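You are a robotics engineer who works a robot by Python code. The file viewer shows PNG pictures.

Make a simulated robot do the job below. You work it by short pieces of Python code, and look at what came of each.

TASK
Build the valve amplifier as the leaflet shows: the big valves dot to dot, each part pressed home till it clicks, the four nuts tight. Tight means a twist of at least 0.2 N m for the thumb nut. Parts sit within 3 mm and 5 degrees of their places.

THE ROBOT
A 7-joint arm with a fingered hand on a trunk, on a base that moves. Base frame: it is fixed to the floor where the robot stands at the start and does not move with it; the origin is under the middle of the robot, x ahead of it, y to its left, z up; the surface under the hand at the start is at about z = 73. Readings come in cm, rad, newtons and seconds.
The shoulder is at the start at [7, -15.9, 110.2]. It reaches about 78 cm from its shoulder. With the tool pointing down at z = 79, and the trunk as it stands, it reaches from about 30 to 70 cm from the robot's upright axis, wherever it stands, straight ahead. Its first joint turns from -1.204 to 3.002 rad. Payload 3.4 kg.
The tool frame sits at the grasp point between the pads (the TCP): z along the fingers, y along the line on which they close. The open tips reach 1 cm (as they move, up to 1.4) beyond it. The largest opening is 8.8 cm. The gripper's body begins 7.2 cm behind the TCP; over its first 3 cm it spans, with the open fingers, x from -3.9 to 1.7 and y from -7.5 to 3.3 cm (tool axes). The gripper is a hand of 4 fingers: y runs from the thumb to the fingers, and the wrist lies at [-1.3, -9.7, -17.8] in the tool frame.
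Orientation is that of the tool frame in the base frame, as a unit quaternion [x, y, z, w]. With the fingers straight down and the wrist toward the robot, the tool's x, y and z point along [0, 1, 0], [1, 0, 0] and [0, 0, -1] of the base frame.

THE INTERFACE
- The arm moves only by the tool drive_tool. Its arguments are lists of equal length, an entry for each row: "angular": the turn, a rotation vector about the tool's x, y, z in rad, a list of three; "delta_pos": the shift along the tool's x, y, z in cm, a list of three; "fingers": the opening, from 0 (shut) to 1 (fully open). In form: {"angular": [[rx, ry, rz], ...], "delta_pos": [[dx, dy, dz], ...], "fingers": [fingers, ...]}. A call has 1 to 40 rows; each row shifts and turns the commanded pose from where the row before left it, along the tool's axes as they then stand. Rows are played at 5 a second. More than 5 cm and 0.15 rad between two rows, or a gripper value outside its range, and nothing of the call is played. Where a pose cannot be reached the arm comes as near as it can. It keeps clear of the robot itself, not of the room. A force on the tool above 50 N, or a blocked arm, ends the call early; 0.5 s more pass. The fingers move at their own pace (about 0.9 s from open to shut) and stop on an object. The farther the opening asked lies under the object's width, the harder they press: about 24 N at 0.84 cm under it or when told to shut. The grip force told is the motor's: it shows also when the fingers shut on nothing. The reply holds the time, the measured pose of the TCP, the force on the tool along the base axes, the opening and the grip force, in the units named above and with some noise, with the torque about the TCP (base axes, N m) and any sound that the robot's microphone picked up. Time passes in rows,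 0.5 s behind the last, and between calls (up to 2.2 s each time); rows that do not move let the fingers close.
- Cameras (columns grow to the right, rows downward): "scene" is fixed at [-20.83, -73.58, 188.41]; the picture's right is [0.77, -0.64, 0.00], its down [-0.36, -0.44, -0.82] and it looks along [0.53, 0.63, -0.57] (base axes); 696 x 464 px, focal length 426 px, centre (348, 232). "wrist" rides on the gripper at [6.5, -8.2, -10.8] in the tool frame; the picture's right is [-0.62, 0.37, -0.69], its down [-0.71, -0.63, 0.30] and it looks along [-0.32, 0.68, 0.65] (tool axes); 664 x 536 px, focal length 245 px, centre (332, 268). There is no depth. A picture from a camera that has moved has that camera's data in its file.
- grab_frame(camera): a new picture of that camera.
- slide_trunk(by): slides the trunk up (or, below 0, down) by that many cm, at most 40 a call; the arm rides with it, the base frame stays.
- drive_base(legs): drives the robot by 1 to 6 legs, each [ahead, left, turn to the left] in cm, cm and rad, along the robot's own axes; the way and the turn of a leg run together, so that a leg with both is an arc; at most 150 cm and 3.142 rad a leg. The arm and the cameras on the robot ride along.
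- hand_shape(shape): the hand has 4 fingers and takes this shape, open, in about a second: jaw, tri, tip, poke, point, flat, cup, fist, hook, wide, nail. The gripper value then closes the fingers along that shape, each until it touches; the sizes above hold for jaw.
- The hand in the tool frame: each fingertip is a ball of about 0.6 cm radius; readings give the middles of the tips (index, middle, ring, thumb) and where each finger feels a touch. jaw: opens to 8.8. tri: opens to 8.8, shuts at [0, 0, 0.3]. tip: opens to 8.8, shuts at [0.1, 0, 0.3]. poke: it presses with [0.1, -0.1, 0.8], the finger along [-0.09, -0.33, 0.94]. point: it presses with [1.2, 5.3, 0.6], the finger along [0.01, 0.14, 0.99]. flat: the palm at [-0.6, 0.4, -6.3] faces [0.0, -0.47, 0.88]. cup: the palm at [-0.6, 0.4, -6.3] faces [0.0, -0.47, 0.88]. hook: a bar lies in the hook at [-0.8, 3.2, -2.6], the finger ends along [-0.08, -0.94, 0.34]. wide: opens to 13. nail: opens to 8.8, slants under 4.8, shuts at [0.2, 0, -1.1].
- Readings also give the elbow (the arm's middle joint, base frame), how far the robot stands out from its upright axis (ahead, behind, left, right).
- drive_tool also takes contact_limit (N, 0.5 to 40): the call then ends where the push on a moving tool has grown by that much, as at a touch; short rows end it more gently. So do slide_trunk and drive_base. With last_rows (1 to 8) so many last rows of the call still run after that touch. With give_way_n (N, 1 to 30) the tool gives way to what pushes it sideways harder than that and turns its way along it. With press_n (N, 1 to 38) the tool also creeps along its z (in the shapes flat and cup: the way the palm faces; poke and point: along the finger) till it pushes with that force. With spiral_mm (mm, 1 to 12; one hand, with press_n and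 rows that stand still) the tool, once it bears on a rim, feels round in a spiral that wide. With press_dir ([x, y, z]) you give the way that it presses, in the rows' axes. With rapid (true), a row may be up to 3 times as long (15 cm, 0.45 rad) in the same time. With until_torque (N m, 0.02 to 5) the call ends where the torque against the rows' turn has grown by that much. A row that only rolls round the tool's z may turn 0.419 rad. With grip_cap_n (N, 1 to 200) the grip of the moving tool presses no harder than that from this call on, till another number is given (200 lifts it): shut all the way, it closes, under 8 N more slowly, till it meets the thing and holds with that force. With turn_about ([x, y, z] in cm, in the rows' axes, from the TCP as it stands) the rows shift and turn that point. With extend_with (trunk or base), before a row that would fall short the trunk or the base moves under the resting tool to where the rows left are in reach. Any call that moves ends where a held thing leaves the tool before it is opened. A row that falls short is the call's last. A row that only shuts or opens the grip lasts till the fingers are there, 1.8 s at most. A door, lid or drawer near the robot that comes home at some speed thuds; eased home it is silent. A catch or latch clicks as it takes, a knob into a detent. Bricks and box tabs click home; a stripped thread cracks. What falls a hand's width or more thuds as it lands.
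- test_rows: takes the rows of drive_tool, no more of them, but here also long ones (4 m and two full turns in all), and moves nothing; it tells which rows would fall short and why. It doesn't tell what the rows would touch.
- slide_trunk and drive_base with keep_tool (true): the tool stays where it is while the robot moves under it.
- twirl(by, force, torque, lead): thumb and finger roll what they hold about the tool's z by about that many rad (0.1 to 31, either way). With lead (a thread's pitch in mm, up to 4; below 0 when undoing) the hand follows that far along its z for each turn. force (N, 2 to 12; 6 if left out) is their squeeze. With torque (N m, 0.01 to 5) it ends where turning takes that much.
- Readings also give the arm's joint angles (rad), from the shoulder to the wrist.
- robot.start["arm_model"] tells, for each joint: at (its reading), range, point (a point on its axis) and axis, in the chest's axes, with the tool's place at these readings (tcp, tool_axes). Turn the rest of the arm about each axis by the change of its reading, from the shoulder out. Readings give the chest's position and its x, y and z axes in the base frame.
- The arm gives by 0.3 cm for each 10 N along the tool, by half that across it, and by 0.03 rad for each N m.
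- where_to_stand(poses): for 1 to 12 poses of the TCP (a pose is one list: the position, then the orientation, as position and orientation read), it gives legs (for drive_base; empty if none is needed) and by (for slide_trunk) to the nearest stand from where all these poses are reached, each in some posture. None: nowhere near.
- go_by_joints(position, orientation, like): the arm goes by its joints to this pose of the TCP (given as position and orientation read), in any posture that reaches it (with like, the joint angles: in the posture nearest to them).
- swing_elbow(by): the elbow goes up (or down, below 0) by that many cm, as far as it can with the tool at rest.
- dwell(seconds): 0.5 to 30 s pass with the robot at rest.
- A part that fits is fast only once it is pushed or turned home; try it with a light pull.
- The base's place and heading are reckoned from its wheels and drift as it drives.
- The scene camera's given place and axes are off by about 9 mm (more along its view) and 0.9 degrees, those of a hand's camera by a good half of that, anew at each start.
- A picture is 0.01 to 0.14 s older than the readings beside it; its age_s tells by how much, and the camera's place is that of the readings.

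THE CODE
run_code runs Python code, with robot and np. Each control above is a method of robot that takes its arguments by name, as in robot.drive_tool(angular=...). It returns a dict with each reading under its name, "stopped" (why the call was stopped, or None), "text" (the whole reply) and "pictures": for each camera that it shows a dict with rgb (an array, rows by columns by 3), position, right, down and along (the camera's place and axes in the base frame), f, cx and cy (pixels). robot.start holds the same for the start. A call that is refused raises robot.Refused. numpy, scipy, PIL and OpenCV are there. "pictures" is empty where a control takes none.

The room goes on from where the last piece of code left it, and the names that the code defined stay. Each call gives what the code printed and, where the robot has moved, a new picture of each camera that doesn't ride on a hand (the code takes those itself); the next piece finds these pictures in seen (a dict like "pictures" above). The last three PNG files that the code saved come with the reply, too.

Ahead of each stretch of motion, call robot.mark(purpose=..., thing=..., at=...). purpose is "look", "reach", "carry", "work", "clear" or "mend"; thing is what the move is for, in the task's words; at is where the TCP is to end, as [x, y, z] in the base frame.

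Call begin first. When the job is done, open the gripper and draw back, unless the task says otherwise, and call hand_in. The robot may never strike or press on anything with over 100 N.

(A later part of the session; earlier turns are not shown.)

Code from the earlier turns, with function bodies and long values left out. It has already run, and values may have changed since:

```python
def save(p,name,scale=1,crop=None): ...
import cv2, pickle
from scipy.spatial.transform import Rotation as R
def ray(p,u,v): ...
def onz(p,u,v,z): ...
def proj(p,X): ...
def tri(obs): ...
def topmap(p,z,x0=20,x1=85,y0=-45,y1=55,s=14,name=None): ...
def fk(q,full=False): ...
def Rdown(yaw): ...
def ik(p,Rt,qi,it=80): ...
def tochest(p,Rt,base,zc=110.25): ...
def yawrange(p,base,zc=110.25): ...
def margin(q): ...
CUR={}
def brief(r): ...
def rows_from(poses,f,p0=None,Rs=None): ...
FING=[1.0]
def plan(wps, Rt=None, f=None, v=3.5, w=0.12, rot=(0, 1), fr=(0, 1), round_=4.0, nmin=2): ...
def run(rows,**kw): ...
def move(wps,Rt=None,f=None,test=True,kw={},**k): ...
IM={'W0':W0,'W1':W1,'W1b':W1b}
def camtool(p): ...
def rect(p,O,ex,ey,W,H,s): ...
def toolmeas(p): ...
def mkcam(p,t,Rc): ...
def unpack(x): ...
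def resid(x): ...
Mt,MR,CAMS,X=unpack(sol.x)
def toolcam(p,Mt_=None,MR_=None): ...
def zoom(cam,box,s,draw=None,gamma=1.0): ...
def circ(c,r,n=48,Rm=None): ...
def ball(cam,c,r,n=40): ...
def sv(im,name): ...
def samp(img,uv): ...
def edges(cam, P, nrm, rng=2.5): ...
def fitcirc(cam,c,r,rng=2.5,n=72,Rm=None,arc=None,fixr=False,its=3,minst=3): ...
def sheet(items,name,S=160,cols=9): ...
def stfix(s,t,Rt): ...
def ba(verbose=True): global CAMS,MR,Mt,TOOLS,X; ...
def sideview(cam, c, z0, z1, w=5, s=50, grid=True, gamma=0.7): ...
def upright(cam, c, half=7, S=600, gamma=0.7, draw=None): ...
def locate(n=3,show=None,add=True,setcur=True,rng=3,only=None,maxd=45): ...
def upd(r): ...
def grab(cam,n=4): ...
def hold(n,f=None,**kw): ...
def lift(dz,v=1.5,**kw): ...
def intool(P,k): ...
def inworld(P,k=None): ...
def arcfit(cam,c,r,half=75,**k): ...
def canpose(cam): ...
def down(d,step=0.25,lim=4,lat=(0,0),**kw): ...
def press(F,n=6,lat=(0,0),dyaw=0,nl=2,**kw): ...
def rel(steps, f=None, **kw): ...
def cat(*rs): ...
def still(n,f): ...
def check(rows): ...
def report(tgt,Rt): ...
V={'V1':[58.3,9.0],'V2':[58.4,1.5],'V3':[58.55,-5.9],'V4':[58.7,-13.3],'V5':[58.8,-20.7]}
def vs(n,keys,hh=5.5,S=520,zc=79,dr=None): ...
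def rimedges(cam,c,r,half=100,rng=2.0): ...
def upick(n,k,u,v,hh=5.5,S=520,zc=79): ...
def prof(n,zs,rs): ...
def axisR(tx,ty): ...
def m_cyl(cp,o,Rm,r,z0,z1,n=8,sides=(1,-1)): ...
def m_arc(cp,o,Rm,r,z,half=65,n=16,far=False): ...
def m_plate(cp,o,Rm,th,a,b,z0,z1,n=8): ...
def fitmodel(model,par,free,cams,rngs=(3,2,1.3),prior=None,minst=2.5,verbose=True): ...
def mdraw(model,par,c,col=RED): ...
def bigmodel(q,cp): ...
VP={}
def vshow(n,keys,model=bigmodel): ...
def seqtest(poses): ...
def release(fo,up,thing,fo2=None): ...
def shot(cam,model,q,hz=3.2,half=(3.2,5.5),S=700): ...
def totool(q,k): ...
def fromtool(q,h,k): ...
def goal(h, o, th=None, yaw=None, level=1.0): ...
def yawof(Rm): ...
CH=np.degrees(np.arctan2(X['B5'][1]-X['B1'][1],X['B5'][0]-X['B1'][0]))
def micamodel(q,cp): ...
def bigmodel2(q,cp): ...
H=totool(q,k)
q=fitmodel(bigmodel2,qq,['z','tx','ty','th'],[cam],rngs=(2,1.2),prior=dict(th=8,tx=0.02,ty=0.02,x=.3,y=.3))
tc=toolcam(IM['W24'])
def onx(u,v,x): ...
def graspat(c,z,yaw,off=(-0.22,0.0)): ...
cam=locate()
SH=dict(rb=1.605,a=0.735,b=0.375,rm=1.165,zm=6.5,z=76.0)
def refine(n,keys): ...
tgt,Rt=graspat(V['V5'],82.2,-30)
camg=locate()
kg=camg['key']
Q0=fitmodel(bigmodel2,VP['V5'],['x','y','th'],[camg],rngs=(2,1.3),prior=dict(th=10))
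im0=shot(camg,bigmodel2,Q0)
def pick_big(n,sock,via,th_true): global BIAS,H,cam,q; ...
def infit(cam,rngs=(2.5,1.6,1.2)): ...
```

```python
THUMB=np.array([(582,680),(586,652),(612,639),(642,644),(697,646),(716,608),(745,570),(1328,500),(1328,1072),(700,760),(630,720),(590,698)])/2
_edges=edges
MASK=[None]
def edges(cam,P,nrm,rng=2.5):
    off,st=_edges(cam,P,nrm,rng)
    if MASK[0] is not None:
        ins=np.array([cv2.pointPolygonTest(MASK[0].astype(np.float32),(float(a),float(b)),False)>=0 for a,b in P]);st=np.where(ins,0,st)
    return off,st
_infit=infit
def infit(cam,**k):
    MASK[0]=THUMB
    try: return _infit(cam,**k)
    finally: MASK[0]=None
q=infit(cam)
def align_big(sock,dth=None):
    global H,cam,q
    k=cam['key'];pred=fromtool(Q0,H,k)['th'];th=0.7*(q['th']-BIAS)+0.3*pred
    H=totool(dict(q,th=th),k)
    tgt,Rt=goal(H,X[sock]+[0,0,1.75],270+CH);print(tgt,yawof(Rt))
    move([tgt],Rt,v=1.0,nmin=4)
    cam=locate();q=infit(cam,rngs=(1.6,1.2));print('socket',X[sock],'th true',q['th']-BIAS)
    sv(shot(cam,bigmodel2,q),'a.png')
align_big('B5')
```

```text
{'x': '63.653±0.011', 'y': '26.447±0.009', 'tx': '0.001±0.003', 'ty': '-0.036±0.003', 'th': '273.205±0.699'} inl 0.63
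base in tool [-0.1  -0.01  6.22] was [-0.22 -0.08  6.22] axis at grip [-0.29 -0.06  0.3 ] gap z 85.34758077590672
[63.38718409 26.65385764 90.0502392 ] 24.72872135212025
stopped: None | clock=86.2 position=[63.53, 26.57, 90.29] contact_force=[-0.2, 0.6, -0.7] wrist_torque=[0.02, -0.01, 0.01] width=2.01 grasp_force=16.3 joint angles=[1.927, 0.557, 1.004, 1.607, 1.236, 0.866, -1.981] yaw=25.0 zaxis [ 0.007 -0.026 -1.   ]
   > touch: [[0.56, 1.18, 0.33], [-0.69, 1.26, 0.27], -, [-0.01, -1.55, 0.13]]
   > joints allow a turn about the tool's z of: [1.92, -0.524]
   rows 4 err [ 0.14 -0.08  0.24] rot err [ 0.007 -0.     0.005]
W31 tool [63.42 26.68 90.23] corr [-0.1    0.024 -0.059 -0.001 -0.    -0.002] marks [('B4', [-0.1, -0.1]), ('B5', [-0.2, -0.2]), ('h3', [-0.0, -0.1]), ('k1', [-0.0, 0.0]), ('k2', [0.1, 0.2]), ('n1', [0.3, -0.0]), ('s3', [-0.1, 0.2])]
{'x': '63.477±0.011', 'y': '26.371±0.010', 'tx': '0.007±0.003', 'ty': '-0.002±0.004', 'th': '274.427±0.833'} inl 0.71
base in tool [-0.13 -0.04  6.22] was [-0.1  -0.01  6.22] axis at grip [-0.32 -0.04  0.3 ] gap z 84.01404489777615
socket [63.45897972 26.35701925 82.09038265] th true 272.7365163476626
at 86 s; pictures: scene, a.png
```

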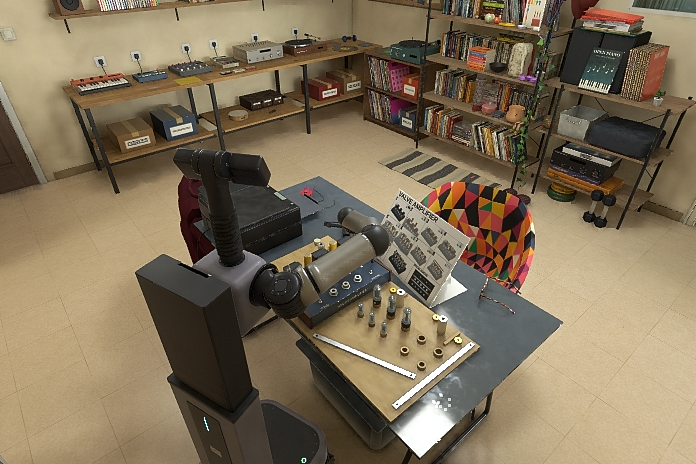

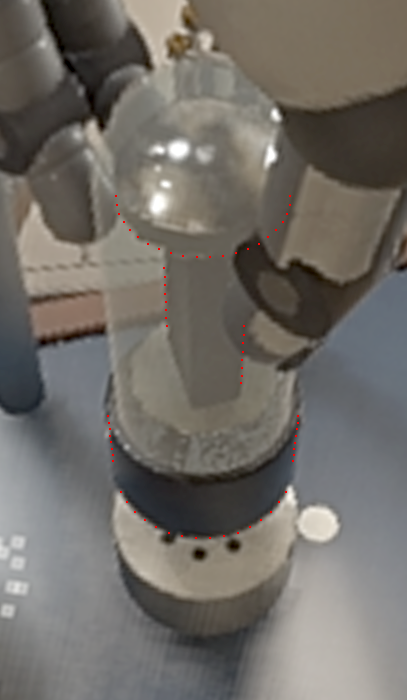

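```python
def seat_big(sock,lim=8):
    global H,cam,q
    k=cam['key'];H=totool(dict(q,th=q['th']-BIAS),k);gap=q['z']-X[sock][2]-0.18
    robot.mark(purpose='work',thing='big valve',at=(CUR['p']-[0,0,gap]).tolist())
    e=X[sock][:2]-[q['x'],q['y']]
    r=down(gap+0.9,lim=lim,lat=e)
    cam=locate(add=False);q=infit(cam,rngs=(1.6,1.2));print('gap',q['z']-X[sock][2]-0.18)
    sv(shot(cam,bigmodel2,q),'a.png');return r
r=seat_big('B5')
```

```text
stopped: stopped in row 11: the force on the tool changed by as much as was asked; the commanded pose now lies on the row's line, as far along as the tool got | clock=89.1 position=[63.43, 26.71, 88.19] contact_force=[1.4, -0.6, 2.1] wrist_torque=[-0.03, -0.03, -0.02] width=2.01 grasp_force=16.1 joint angles=[1.888, 0.553, 1.0, 1.6, 1.19, 0.848, -1.953] yaw=25.0 zaxis [ 0.007 -0.026 -1.   ]
   > touch: [[0.61, 1.04, 0.28], [-0.62, 1.32, 0.28], -, [-0.1, -1.5, 0.14]]
   > joints allow a turn about the tool's z of: [1.745, -0.524]
   > heard: snap
   > stopped in row 11: the force on the tool changed by as much as was asked; the commanded pose now lies on the row's line, as far along as the tool got
W32 tool [63.42 26.68 88.32] corr [ 0.03  -0.023  0.035 -0.    -0.    -0.001] marks [('B4', [-0.0, -0.1]), ('h3', [-0.0, -0.0]), ('k1', [0.0, -0.0]), ('k2', [0.1, 0.0]), ('n1', [0.3, 0.1]), ('s3', [0.0, 0.1])]
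{'x': '63.508±0.009', 'y': '26.337±0.008', 'tx': '0.015±0.002', 'ty': '-0.005±0.002', 'th': '275.063±0.854'} inl 0.74
base in tool [-0.18 -0.03  6.22] was [-0.13 -0.04  6.22] axis at grip [-0.41  0.01  0.3 ] gap z 82.10777533326085
gap -0.16260732043827658
at 89 s; pictures: scene, a.png
```

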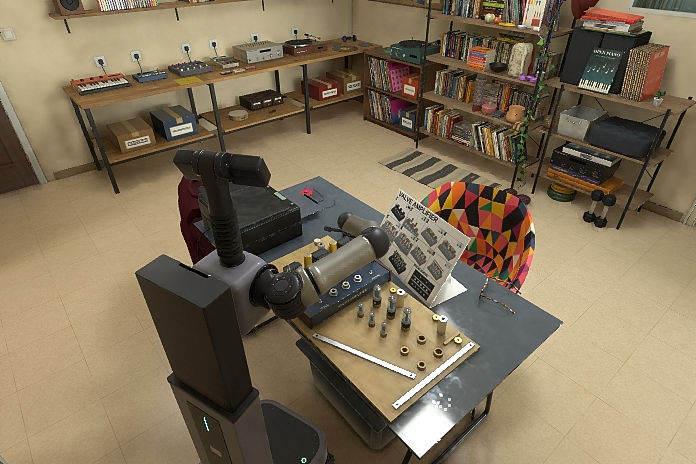

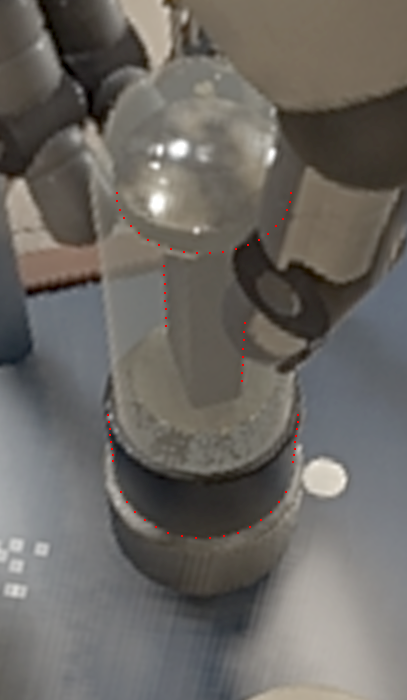

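```python
release(0.46,6.5,'big valve')
tgt,Rt=graspat(V['V1'],82.2,-48)
robot.mark(purpose='reach',thing='big valve',at=tgt.tolist())
move([(61,18,95),tgt+[0,0,10],tgt+[0,0,5]],Rt,0.55,v=4,w=0.14,rot=(0.0,0.9))
cam=locate();save(cam,'w.png',2)
SH.update(a=0.72,b=0.39)
for n in ('V1','V2','V3'): VP[n].update(SH)
refine('V1',['W0','W3','W24',cam['key']])
sv(vshow('V1',['W0','W3','W24',cam['key']]),'a.png')
```

```text
stopped: None | clock=91.6 position=[63.36, 26.77, 94.77] contact_force=[0.2, 0.6, 0.9] wrist_torque=[-0.03, 0.04, 0.0] width=4.03 grasp_force=0.0 joint angles=[2.009, 0.571, 1.045, 1.609, 1.344, 0.932, -2.066] yaw=25.0 zaxis [ 0.007 -0.026 -1.   ]
   > joints allow a turn about the tool's z of: [1.92, -0.524]
stopped: None | clock=94.9 position=[58.38, 8.77, 87.18] contact_force=[0.5, -0.6, 0.1] wrist_torque=[0.0, 0.02, 0.01] width=4.78 grasp_force=0.0 joint angles=[2.021, 0.771, 0.846, 1.923, 1.243, 1.525, -0.82] yaw=-48.2 zaxis [-0.003 -0.008 -1.   ]
   > joints allow a turn about the tool's z of: [4.363, -1.745]
   rows 14 err [ 0.07 -0.11 -0.02] rot err [-0.008  0.003 -0.003]
W33 tool [58.3   8.73 87.3 ] corr [-0.094  0.026  0.006  0.     0.     0.   ] marks [('h1', [0.1, 0.1]), ('n1', [-0.2, -0.1]), ('n2', [-0.4, -0.1]), ('s3', [-0.0, 0.1])]
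{'x': '58.168±0.005', 'y': '8.737±0.006', 'th': '201.176±0.623'} inl 0.78
at 95 s; pictures: scene, w.png, a.png
```

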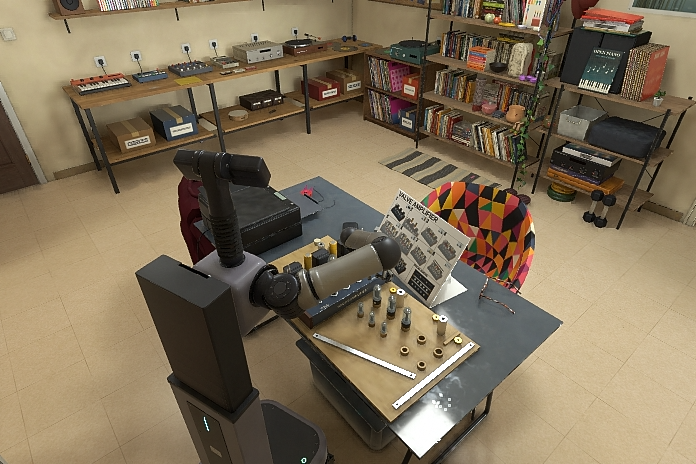

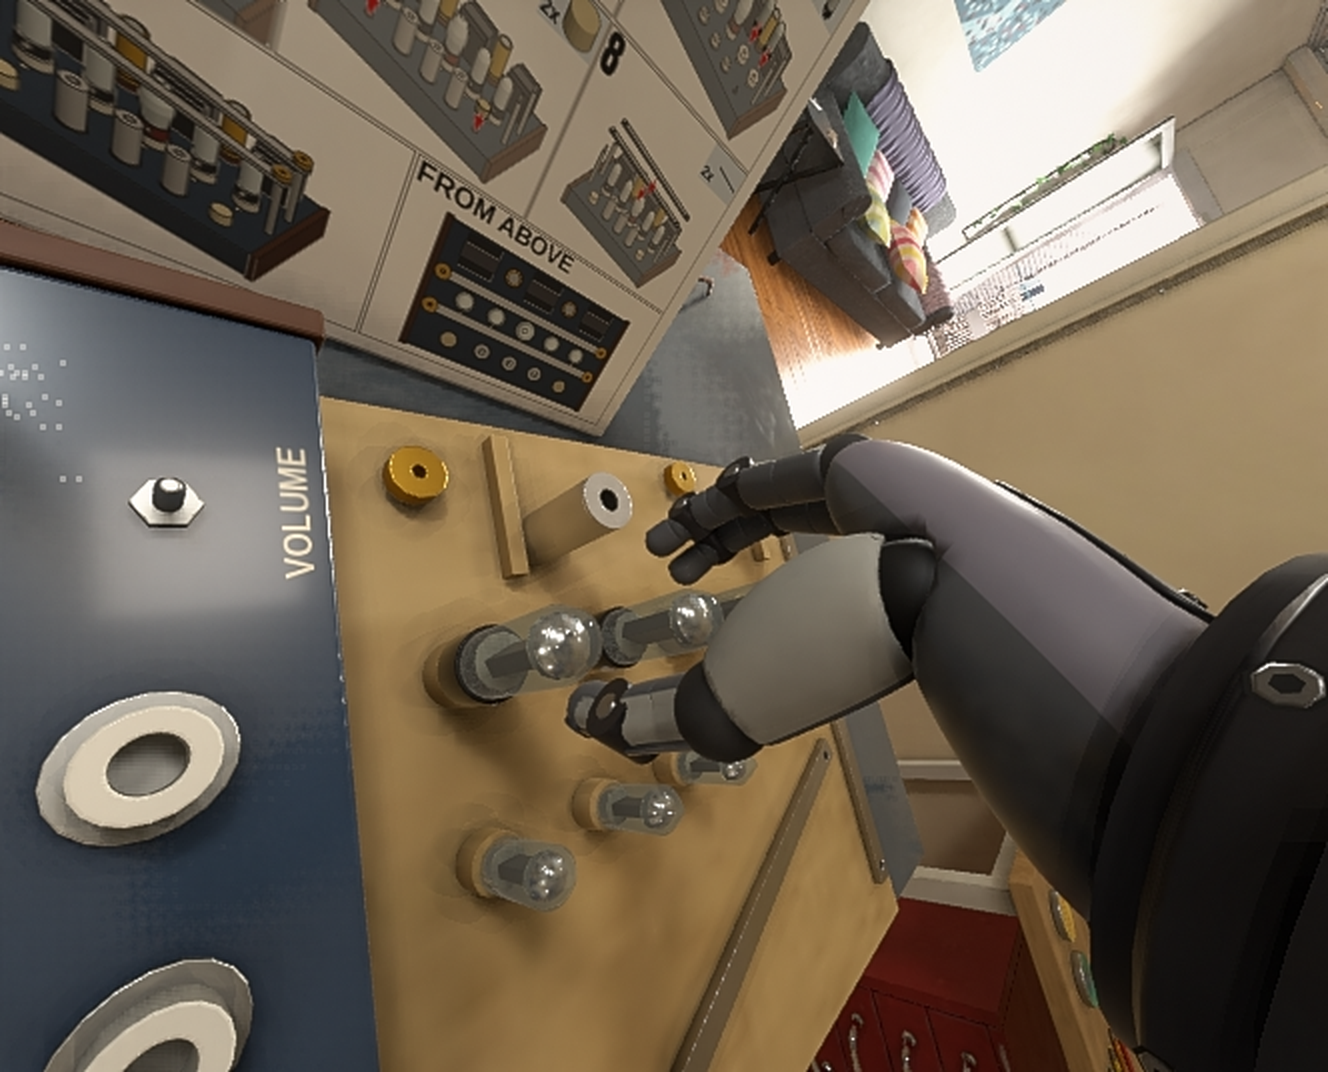

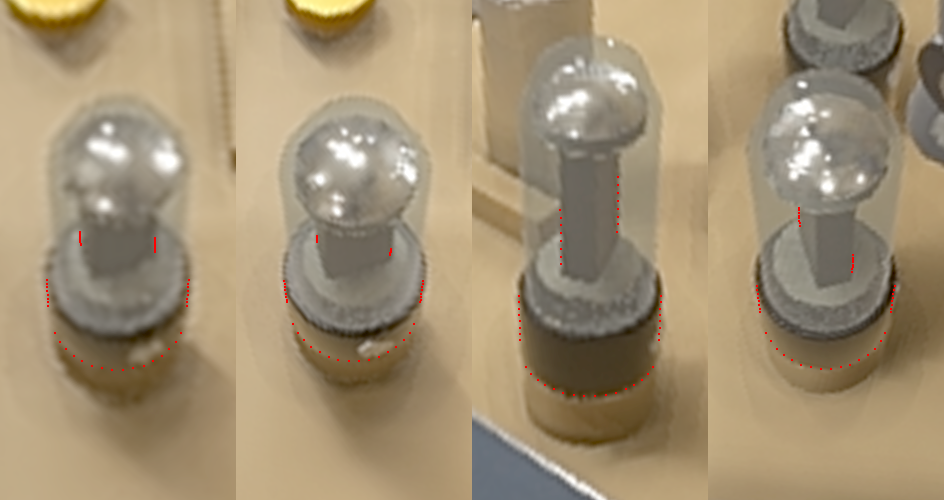

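```python
def dotaz(vc,u,v,c,r=1.63):
    o,d=ray(vc,u,v);o2=o[:2]-c;a=d[:2]@d[:2];b=o2@d[:2];t=(-b-np.sqrt(max(0,b*b-a*(o2@o2-r*r))))/a;P=o+t*d
    return np.degrees(np.arctan2(P[1]-c[1],P[0]-c[0]))%360,P[2]
for kk,u,v in (('W3',372-236,347),('W0',143,353)):
    vc=upright(CAMS[kk],[*V['V1'],79],(2.6,5.5),500)[1];print(dotaz(vc,u,v,np.array(V['V1'])))
tgt,Rt=graspat(V['V1'],82.2,-46,off=(-0.3,-0.03))
move([tgt],Rt,0.55,v=2.5)
camg=locate();kg=camg['key']
Q0=fitmodel(bigmodel2,VP['V1'],['x','y','th'],[camg],rngs=(2,1.3),prior=dict(th=10));print('offset',intool([Q0['x'],Q0['y'],81.9],kg));im0=shot(camg,bigmodel2,Q0);sv(im0,'a.png')
```

```text
(np.float64(198.17307410922197), np.float64(77.01603823614246))
(np.float64(198.06237697746448), np.float64(76.84144271134153))
stopped: None | clock=96.2 position=[58.35, 8.93, 82.26] contact_force=[0.5, -1.2, 0.0] wrist_torque=[-0.02, 0.02, -0.02] width=4.78 grasp_force=0.0 joint angles=[1.916, 0.735, 0.799, 1.892, 1.15, 1.426, -0.761] yaw=-46.2 zaxis [ 0.  0. -1.]
   > joints allow a turn about the tool's z of: [4.363, -1.571]
   rows 4 err [-0.05  0.01  0.06] rot err [ 0.     0.    -0.004]
W34 tool [58.34  8.95 82.29] corr [-0.012  0.004  0.016 -0.    -0.     0.   ] marks [('h1', [0.1, -0.3]), ('n1', [-0.1, 0.0]), ('s3', [0.0, 0.2])]
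{'x': '58.184±0.005', 'y': '8.769±0.008', 'th': '201.788±0.600'} inl 0.80
offset [-0.23772414  0.01965032  0.39117395]
at 96 s; pictures: scene, a.png
```

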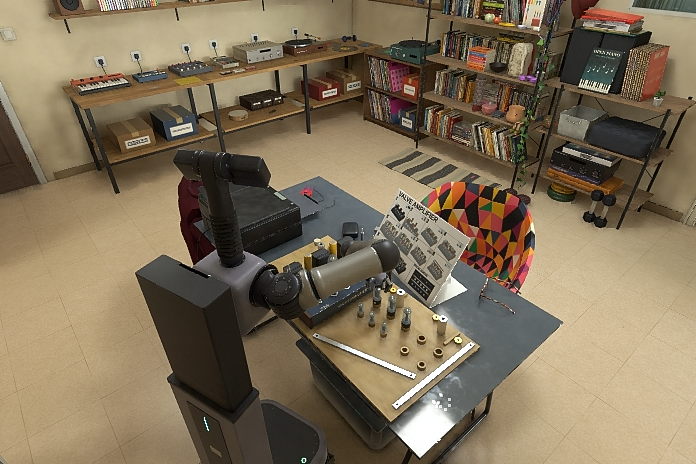

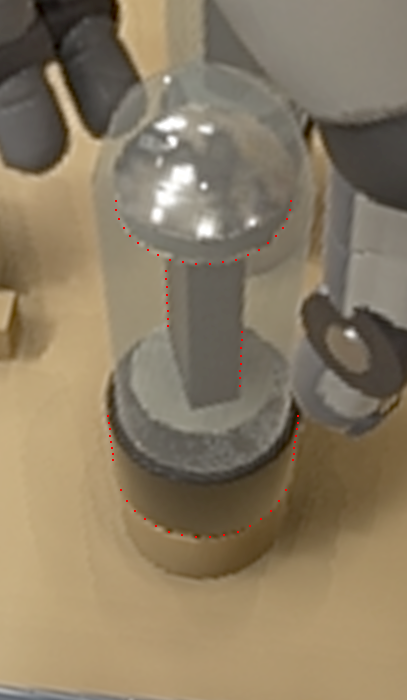

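```python
pick_big('V1','B4',lambda t:[t+[0,-1,6.5]],199.3)
```

```text
stopped: None | clock=98.0 position=[58.33, 8.94, 82.25] contact_force=[0.0, -0.8, 0.7] wrist_torque=[0.01, -0.04, 0.01] width=2.24 grasp_force=11.5 joint angles=[1.916, 0.735, 0.799, 1.894, 1.15, 1.426, -0.759] yaw=-46.2 zaxis [ 0.002  0.001 -1.   ]
   > mean force: [0.23, -0.12, -0.07]
   > touch: [[0.43, 1.02, 0.28], [-0.68, 1.23, 0.32], -, [-0.14, -1.71, 0.26]]
   > joints allow a turn about the tool's z of: [4.363, -1.571]
[57.24244733 26.43316129 91.38137128] 25.786301012947167 bias 2.487834145453917
stopped: None | clock=102.1 position=[57.17, 26.33, 91.45] contact_force=[0.7, 0.1, -0.2] wrist_torque=[-0.01, -0.02, 0.0] width=2.24 grasp_force=11.5 joint angles=[2.032, 0.628, 0.983, 1.892, 1.157, 0.929, -1.782] yaw=25.7 zaxis [ 0.003  0.001 -1.   ]
   > touch: [[0.49, 1.01, 0.26], [-0.69, 1.18, 0.37], -, [-0.13, -1.62, 0.16]]
   > joints allow a turn about the tool's z of: [2.618, -0.698]
   err [-0.07 -0.1   0.07] rot err [ 0.001 -0.003 -0.001]
W35 tool [57.12 26.38 91.45] corr [-0.084  0.021 -0.012 -0.001  0.    -0.001] marks [('B2', [-0.3, -0.0]), ('h1', [0.1, 0.1]), ('h3', [0.1, 0.1]), ('k1', [-0.0, 0.0]), ('k2', [-0.0, 0.1]), ('n1', [0.1, 0.1]), ('s2', [0.2, -0.1]), ('s3', [-0.1, -0.1])]
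{'x': '57.146±0.012', 'y': '26.212±0.010', 'tx': '0.001±0.003', 'ty': '0.003±0.005', 'th': '260.983±0.000'} inl 0.51
base in tool [-0.16 -0.06  6.29] was [-0.23  0.02  6.29] axis at grip [-0.15 -0.04  0.3 ] gap z 85.15574389123405
at 102 s; pictures: scene, w.png, a.png
```

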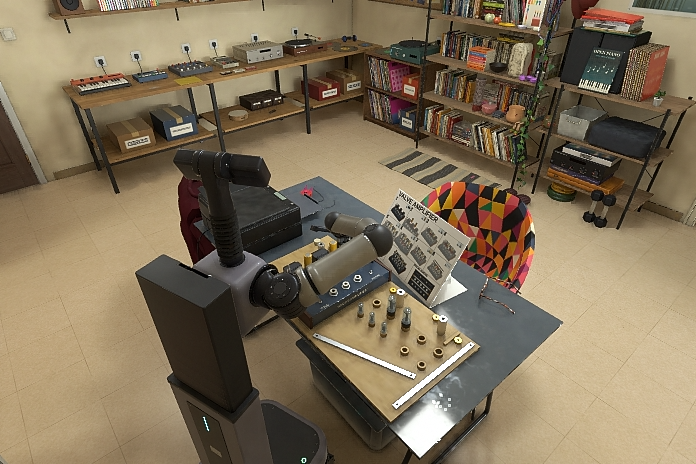

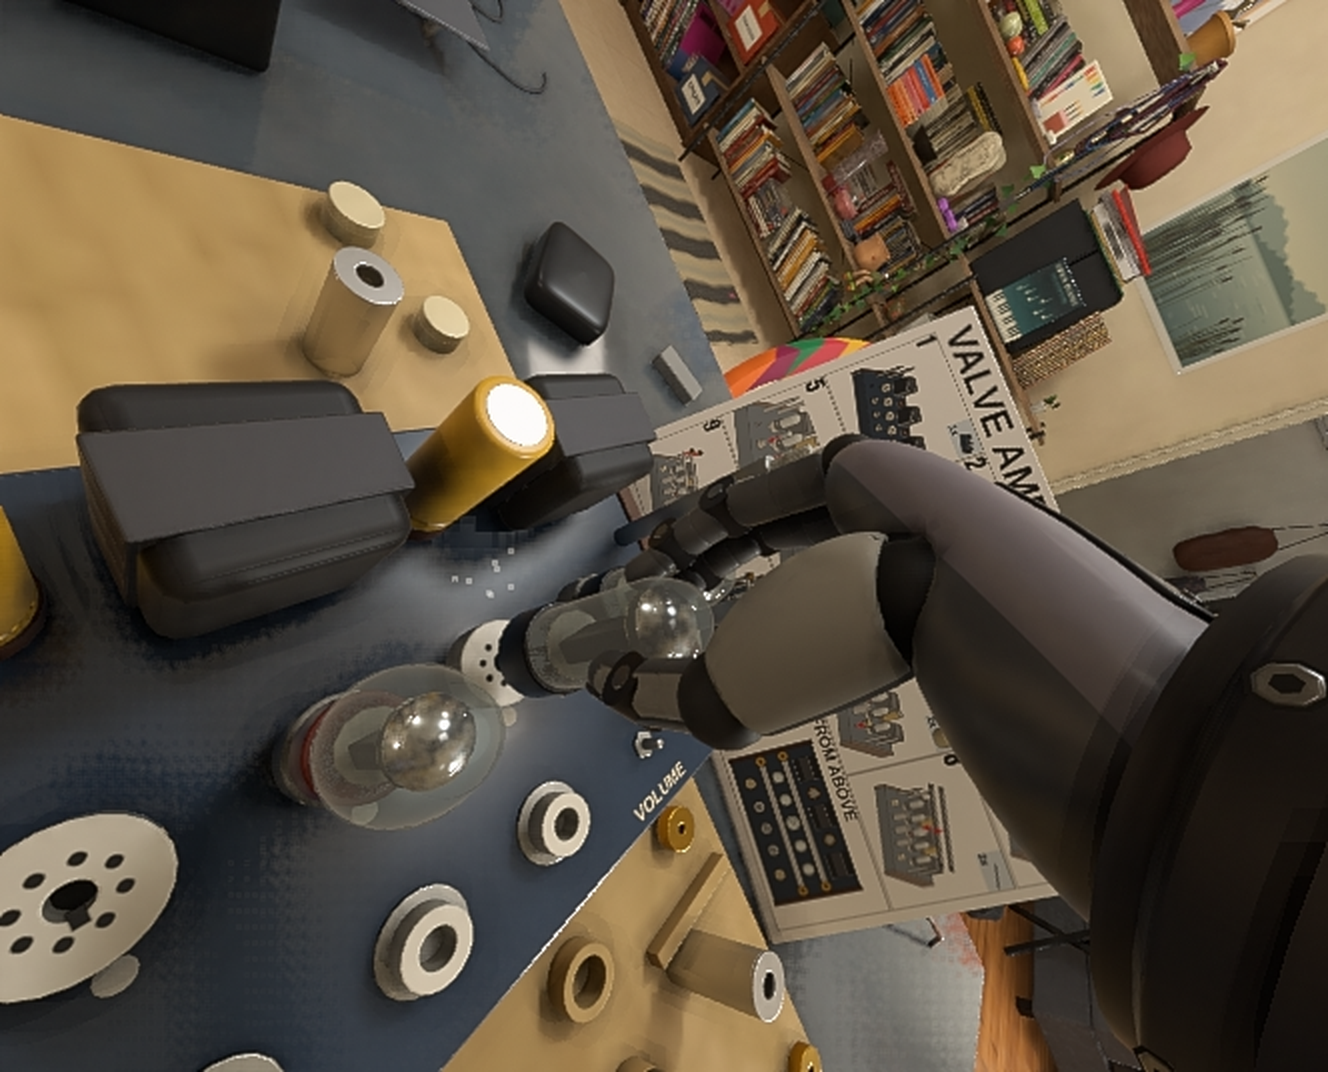

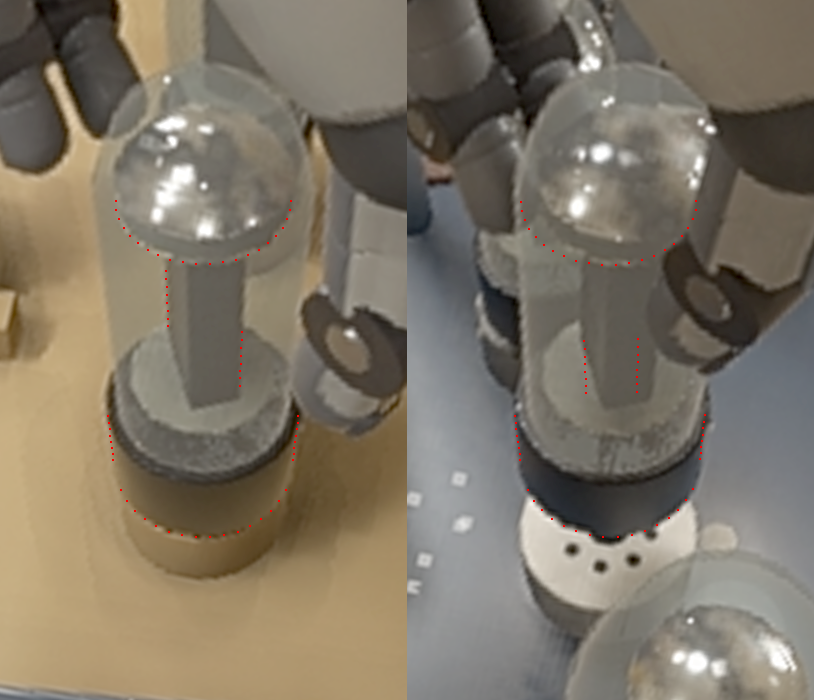

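```python
def score(model,q,cam):
    L=model(q,cam['position']);P=np.vstack([a for a,b in L]);T=np.vstack([b for a,b in L]);uv=proj(cam,P);t=proj(cam,P+T*0.01)-uv;N=np.c_[t[:,1],-t[:,0]];N/=np.linalg.norm(N,axis=1)[:,None]
    off,st=edges(cam,uv,N,1.2);return np.sum(np.exp(-(off/0.4)**2)*np.minimum(st,10)/10)
def infit(cam,rngs=(1.8,1.2),multi=False):
    k=cam['key'];MASK[0]=THUMB;best=None
    try:
        for lean in ((0,0.02,0.04,0.06) if multi else (0,)):
            h1=R.from_rotvec([0,lean,0]).as_matrix()@H[1]
            h0=H[0]+[lean*2.5,0,0]
            q=fromtool(Q0,(h0,h1),k);q['th']+=BIAS
            q=fitmodel(bigmodel2,q,['x','y','tx','ty','th'],[cam],rngs=rngs,prior=dict(th=3,tx=0.02,ty=0.02,x=.3,y=.3),verbose=False)
            s=score(bigmodel2,q,cam)
            if best is None or s>best[0]: best=(s,q)
    finally: MASK[0]=None
    q=best[1];h=totool(q,k);print('fit',{a:round(q[a],3) for a in ('x','y','z','tx','ty','th')},'score %.1f'%best[0],'base in tool',np.round(h[0],2),'was',np.round(H[0],2),'axis at grip',np.round(h[0]+h[1][:,2]*(h[0][2]-0.3),2))
    return q
q=infit(cam,multi=True);sv(np.hstack([im0,shot(cam,bigmodel2,q)]),'a.png')
```

```text
fit {'x': np.float64(57.12), 'y': np.float64(26.239), 'z': np.float64(85.156), 'tx': np.float64(0.052), 'ty': np.float64(-0.047), 'th': np.float64(275.482)} score 36.6 base in tool [-0.13 -0.07  6.29] was [-0.23  0.02  6.29] axis at grip [-0.52  0.09  0.31]
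at 102 s; pictures: a.png
```

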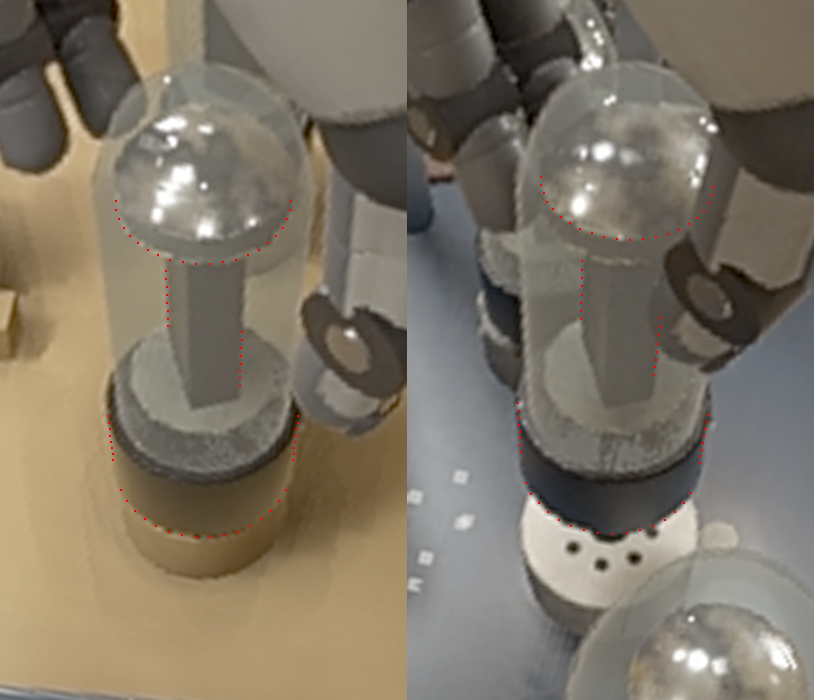

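```python
def getter(q,cp):
    o=np.array([q['x'],q['y'],q['z']]);Rm=axisR(q['tx'],q['ty']);return m_arc(cp,o,Rm,q['rg'],q['zg'],half=70,n=16)
gq=fitmodel(getter,dict(Q0,rg=1.1,zg=6.85),['zg'],[camg],rngs=(1.3,1.2))
SH.update(rg=1.1,zg=gq['zg']);Q0.update(rg=1.1,zg=gq['zg'])
for n in VP: VP[n].update(rg=1.1,zg=gq['zg'])
def bigmodel2(q,cp): return bigmodel(q,cp)+micamodel(q,cp)+getter(q,cp)
q=infit(cam,multi=True);sv(np.hstack([shot(camg,bigmodel2,Q0),shot(cam,bigmodel2,q)]),'a.png')
```

```text
{'zg': '6.870±0.013'} inl 0.50
fit {'x': np.float64(57.119), 'y': np.float64(26.239), 'z': np.float64(85.156), 'tx': np.float64(0.052), 'ty': np.float64(-0.047), 'th': np.float64(275.476)} score 36.8 base in tool [-0.13 -0.07  6.29] was [-0.23  0.02  6.29] axis at grip [-0.52  0.09  0.31]
at 102 s; pictures: a.png
```

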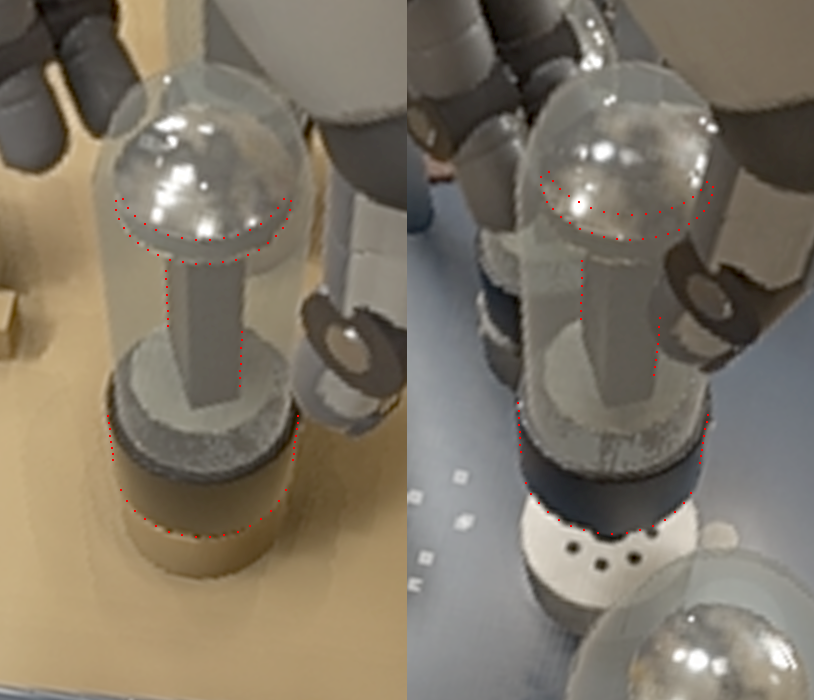

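```python
def infit(cam,rngs=(1.6,1.2),multi=False,model=None,zg=0.3):
    model=model or bigmodel2
    k=cam['key'];MASK[0]=THUMB;best=None
    try:
        for lx,ly in ([(a,b) for a in (0,0.025,0.05) for b in (-0.025,0,0.025)] if multi else [(0,0)]):
            h1=R.from_rotvec([-ly,lx,0]).as_matrix()@H[1]
            h0=H[0]+np.array([lx,ly,0])*2.0
            q=fromtool(Q0,(h0,h1),k);q['th']+=BIAS
            q=fitmodel(model,q,['x','y','tx','ty','th'],[cam],rngs=rngs,prior=dict(th=3,tx=0.02,ty=0.02,x=.3,y=.3),verbose=False)
            s=score(model,q,cam);h=totool(q,k);g=h[0]+h[1][:,2]*(h[0][2]-zg)
            s-=((g[0]+0.28)/0.12)**2+((g[1]+0.08)/0.08)**2
            if best is None or s>best[0]: best=(s,q)
    finally: MASK[0]=None
    q=best[1];h=totool(q,k);print('fit',{a:round(float(q[a]),3) for a in ('x','y','z','tx','ty','th')},'score %.1f'%best[0],'base in tool',np.round(h[0],2),'was',np.round(H[0],2),'axis at grip',np.round(h[0]+h[1][:,2]*(h[0][2]-zg),2))
    return q
q=infit(cam,multi=True);sv(np.hstack([shot(camg,bigmodel2,Q0),shot(cam,bigmodel2,q)]),'a.png')
```

```text
fit {'x': 57.159, 'y': 26.23, 'z': 85.156, 'tx': -0.009, 'ty': -0.033, 'th': 275.028} score 35.3 base in tool [-0.15 -0.04  6.29] was [-0.23  0.02  6.29] axis at grip [-0.31 -0.17  0.3 ]
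at 102 s; pictures: a.png
```

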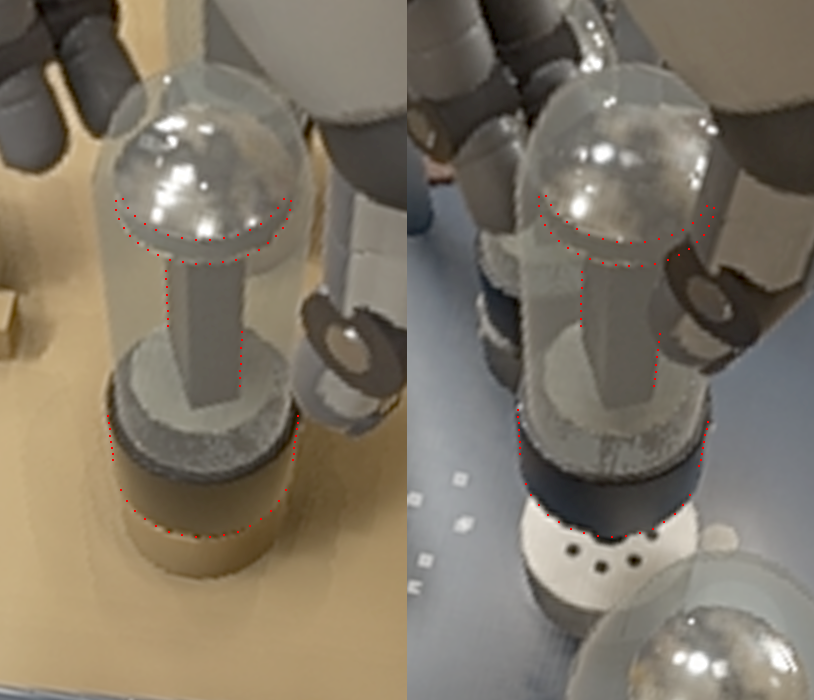

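```python
align_big('B4');print(CUR['r']['grasp_force'])
```

```text
[57.39027225 26.58621417 90.12312997] 24.78609137547483
stopped: None | clock=103.2 position=[57.54, 26.54, 90.16] contact_force=[0.7, 0.4, -0.4] wrist_torque=[-0.02, -0.02, 0.01] width=2.24 grasp_force=11.6 joint angles=[2.007, 0.59, 0.972, 1.85, 1.161, 0.93, -1.784] yaw=25.2 zaxis [-0.008 -0.028 -1.   ]
   > touch: [[0.46, 0.99, 0.29], [-0.67, 1.21, 0.39], -, [-0.08, -1.59, 0.25]]
   > joints allow a turn about the tool's z of: [2.443, -0.698]
   rows 4 err [ 0.15 -0.05  0.04] rot err [ 0.004 -0.001  0.006]
W36 tool [57.53 26.64 90.17] corr [ 0.028  0.005  0.072 -0.    -0.     0.001] marks [('h1', [0.1, 0.0]), ('h3', [0.0, -0.0]), ('k1', [-0.0, -0.1]), ('k2', [-0.0, 0.0]), ('n1', [0.1, -0.1]), ('s2', [0.1, -0.0]), ('s3', [-0.1, 0.0])]
fit {'x': 57.508, 'y': 26.304, 'z': 83.881, 'tx': -0.0, 'ty': -0.005, 'th': 274.885} score 35.2 base in tool [-0.15 -0.05  6.29] was [-0.15 -0.04  6.29] axis at grip [-0.31 -0.17  0.3 ]
socket [57.36345994 26.22732979 82.0903402 ] th true 272.39677441776473
11.6
at 103 s; pictures: scene, a.png
```

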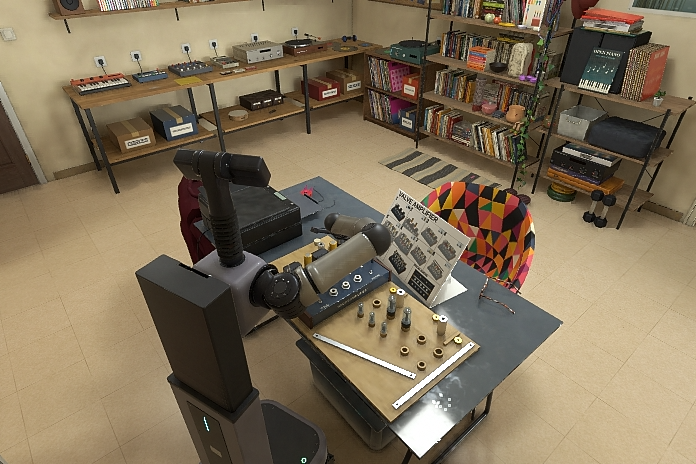

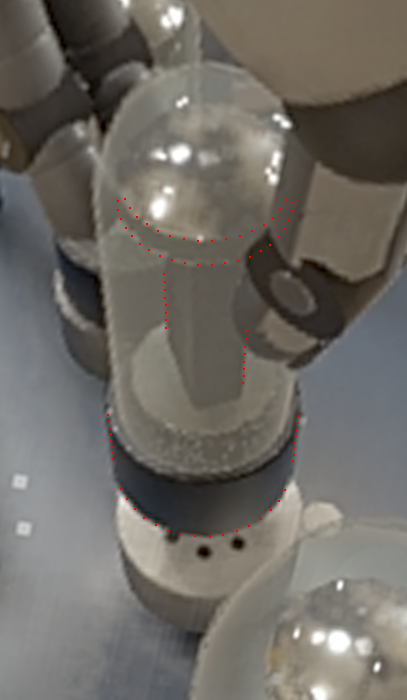

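```python
def down(d,step=0.25,lim=4,lat=(0,0),**kw):
    n=int(np.ceil(d/step));p=CUR['p'].copy()
    poses=[(p+np.r_[lat,0],CUR['R'])] if np.linalg.norm(lat)>0.07 else []
    poses+=[(p+np.r_[lat,-d*(i+1)/n],CUR['R']) for i in range(n)]
    return run(rows_from(poses,[FING[0]]*len(poses)),contact_limit=lim,**kw)
r=seat_big('B4')
```

```text
stopped: stopped in row 12: the force on the tool changed by as much as was asked; the commanded pose now lies on the row's line, as far along as the tool got | clock=106.2 position=[57.26, 26.58, 88.34] contact_force=[1.1, 0.1, 1.3] wrist_torque=[-0.03, -0.01, 0.02] width=2.1 grasp_force=15.9 joint angles=[1.977, 0.572, 0.949, 1.847, 1.121, 0.918, -1.738] yaw=24.8 zaxis [-0.011 -0.036 -0.999]
   > touch: [[0.68, 1.01, 0.27], [-0.72, 1.3, 0.34], -, [-0.13, -1.61, 0.16]]
   > joints allow a turn about the tool's z of: [2.443, -0.698]
   > heard: snap
   > stopped in row 12: the force on the tool changed by as much as was asked; the commanded pose now lies on the row's line, as far along as the tool got
W37 tool [57.35 26.61 88.35] corr [ 0.108  0.017  0.017  0.001 -0.    -0.   ] marks [('h1', [-0.0, 0.0]), ('h3', [0.2, 0.0]), ('k1', [-0.0, -0.1]), ('k2', [0.0, -0.0]), ('n1', [-0.0, 0.1]), ('s2', [0.1, -0.1]), ('s3', [-0.1, 0.0])]
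fit {'x': 57.431, 'y': 26.189, 'z': 82.07, 'tx': 0.01, 'ty': 0.004, 'th': 274.252} score 36.4 base in tool [-0.25  0.05  6.29] was [-0.15 -0.05  6.29] axis at grip [-0.41 -0.03  0.3 ]
gap -0.20083702913300555
at 106 s; pictures: scene, a.png
```

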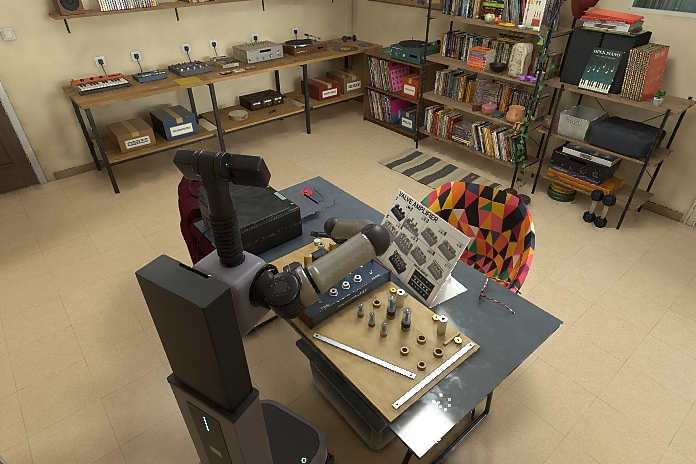

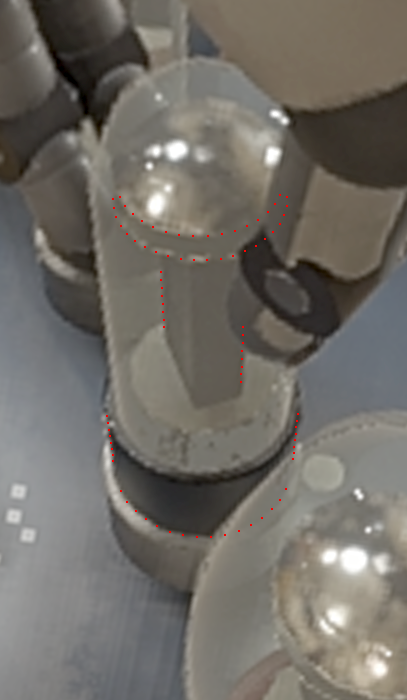

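```python
seqtest([((57.3,26.6,95),25),((58.3,1.3,92),-55),((58.3,1.3,82),-55),((58.3,1.3,95),-45),((52,14,97),10),((45.2,26,96),60),((45.2,26,88),60),((45.2,26,96),60),((52,12,97),0),((58.4,-6,92),-63),((58.4,-6,82),-63),((58.4,-6,95),-55),((50,12,97),10),((39.1,25.8,98),77),((39.1,25.8,88),77)])
release(0.46,5.5,'big valve')
refine('V2',['W3','W4','W10','W12','W22','W24','W33'])
tgt,Rt=graspat(V['V2'],82.2,-55,off=(-0.3,-0.13))
robot.mark(purpose='reach',thing='big valve',at=tgt.tolist())
move([(57.6,18,94.5),tgt+[0,0,10],tgt+[0,0,5]],Rt,0.55,v=4,w=0.14,rot=(0.0,0.9))
cam=locate();save(cam,'w.png',2)
```

```text
every row is in reach
stopped: None | clock=108.6 position=[57.25, 26.48, 93.67] contact_force=[0.6, -0.6, 0.2] wrist_torque=[0.01, -0.01, 0.02] width=4.1 grasp_force=0.0 joint angles=[2.093, 0.599, 0.99, 1.861, 1.274, 0.97, -1.843] yaw=24.7 zaxis [-0.012 -0.033 -0.999]
   > joints allow a turn about the tool's z of: [2.443, -0.698]
{'x': '58.300±0.003', 'y': '1.320±0.003', 'th': '157.819±0.320'} inl 0.70
stopped: None | clock=111.9 position=[58.83, 1.53, 87.33] contact_force=[-1.4, 0.0, 1.1] wrist_torque=[-0.02, 0.01, 0.0] width=4.78 grasp_force=0.2 joint angles=[2.128, 0.962, 0.717, 1.97, 1.197, 1.508, -0.846] yaw=-54.7 zaxis [ 0.001  0.003 -1.   ]
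   > joints allow a turn about the tool's z of: [4.363, -1.571]
   rows 15 err [0.21 0.14 0.13] rot err [ 0.003 -0.001  0.005]
W38 tool [58.79  1.48 87.35] corr [-0.042 -0.009 -0.006  0.     0.    -0.   ] marks [('h1', [0.3, 0.2]), ('h2', [-0.1, 0.6]), ('n1', [-0.2, -0.5]), ('n2', [-0.0, -0.1])]
at 112 s; pictures: scene, w.png
```

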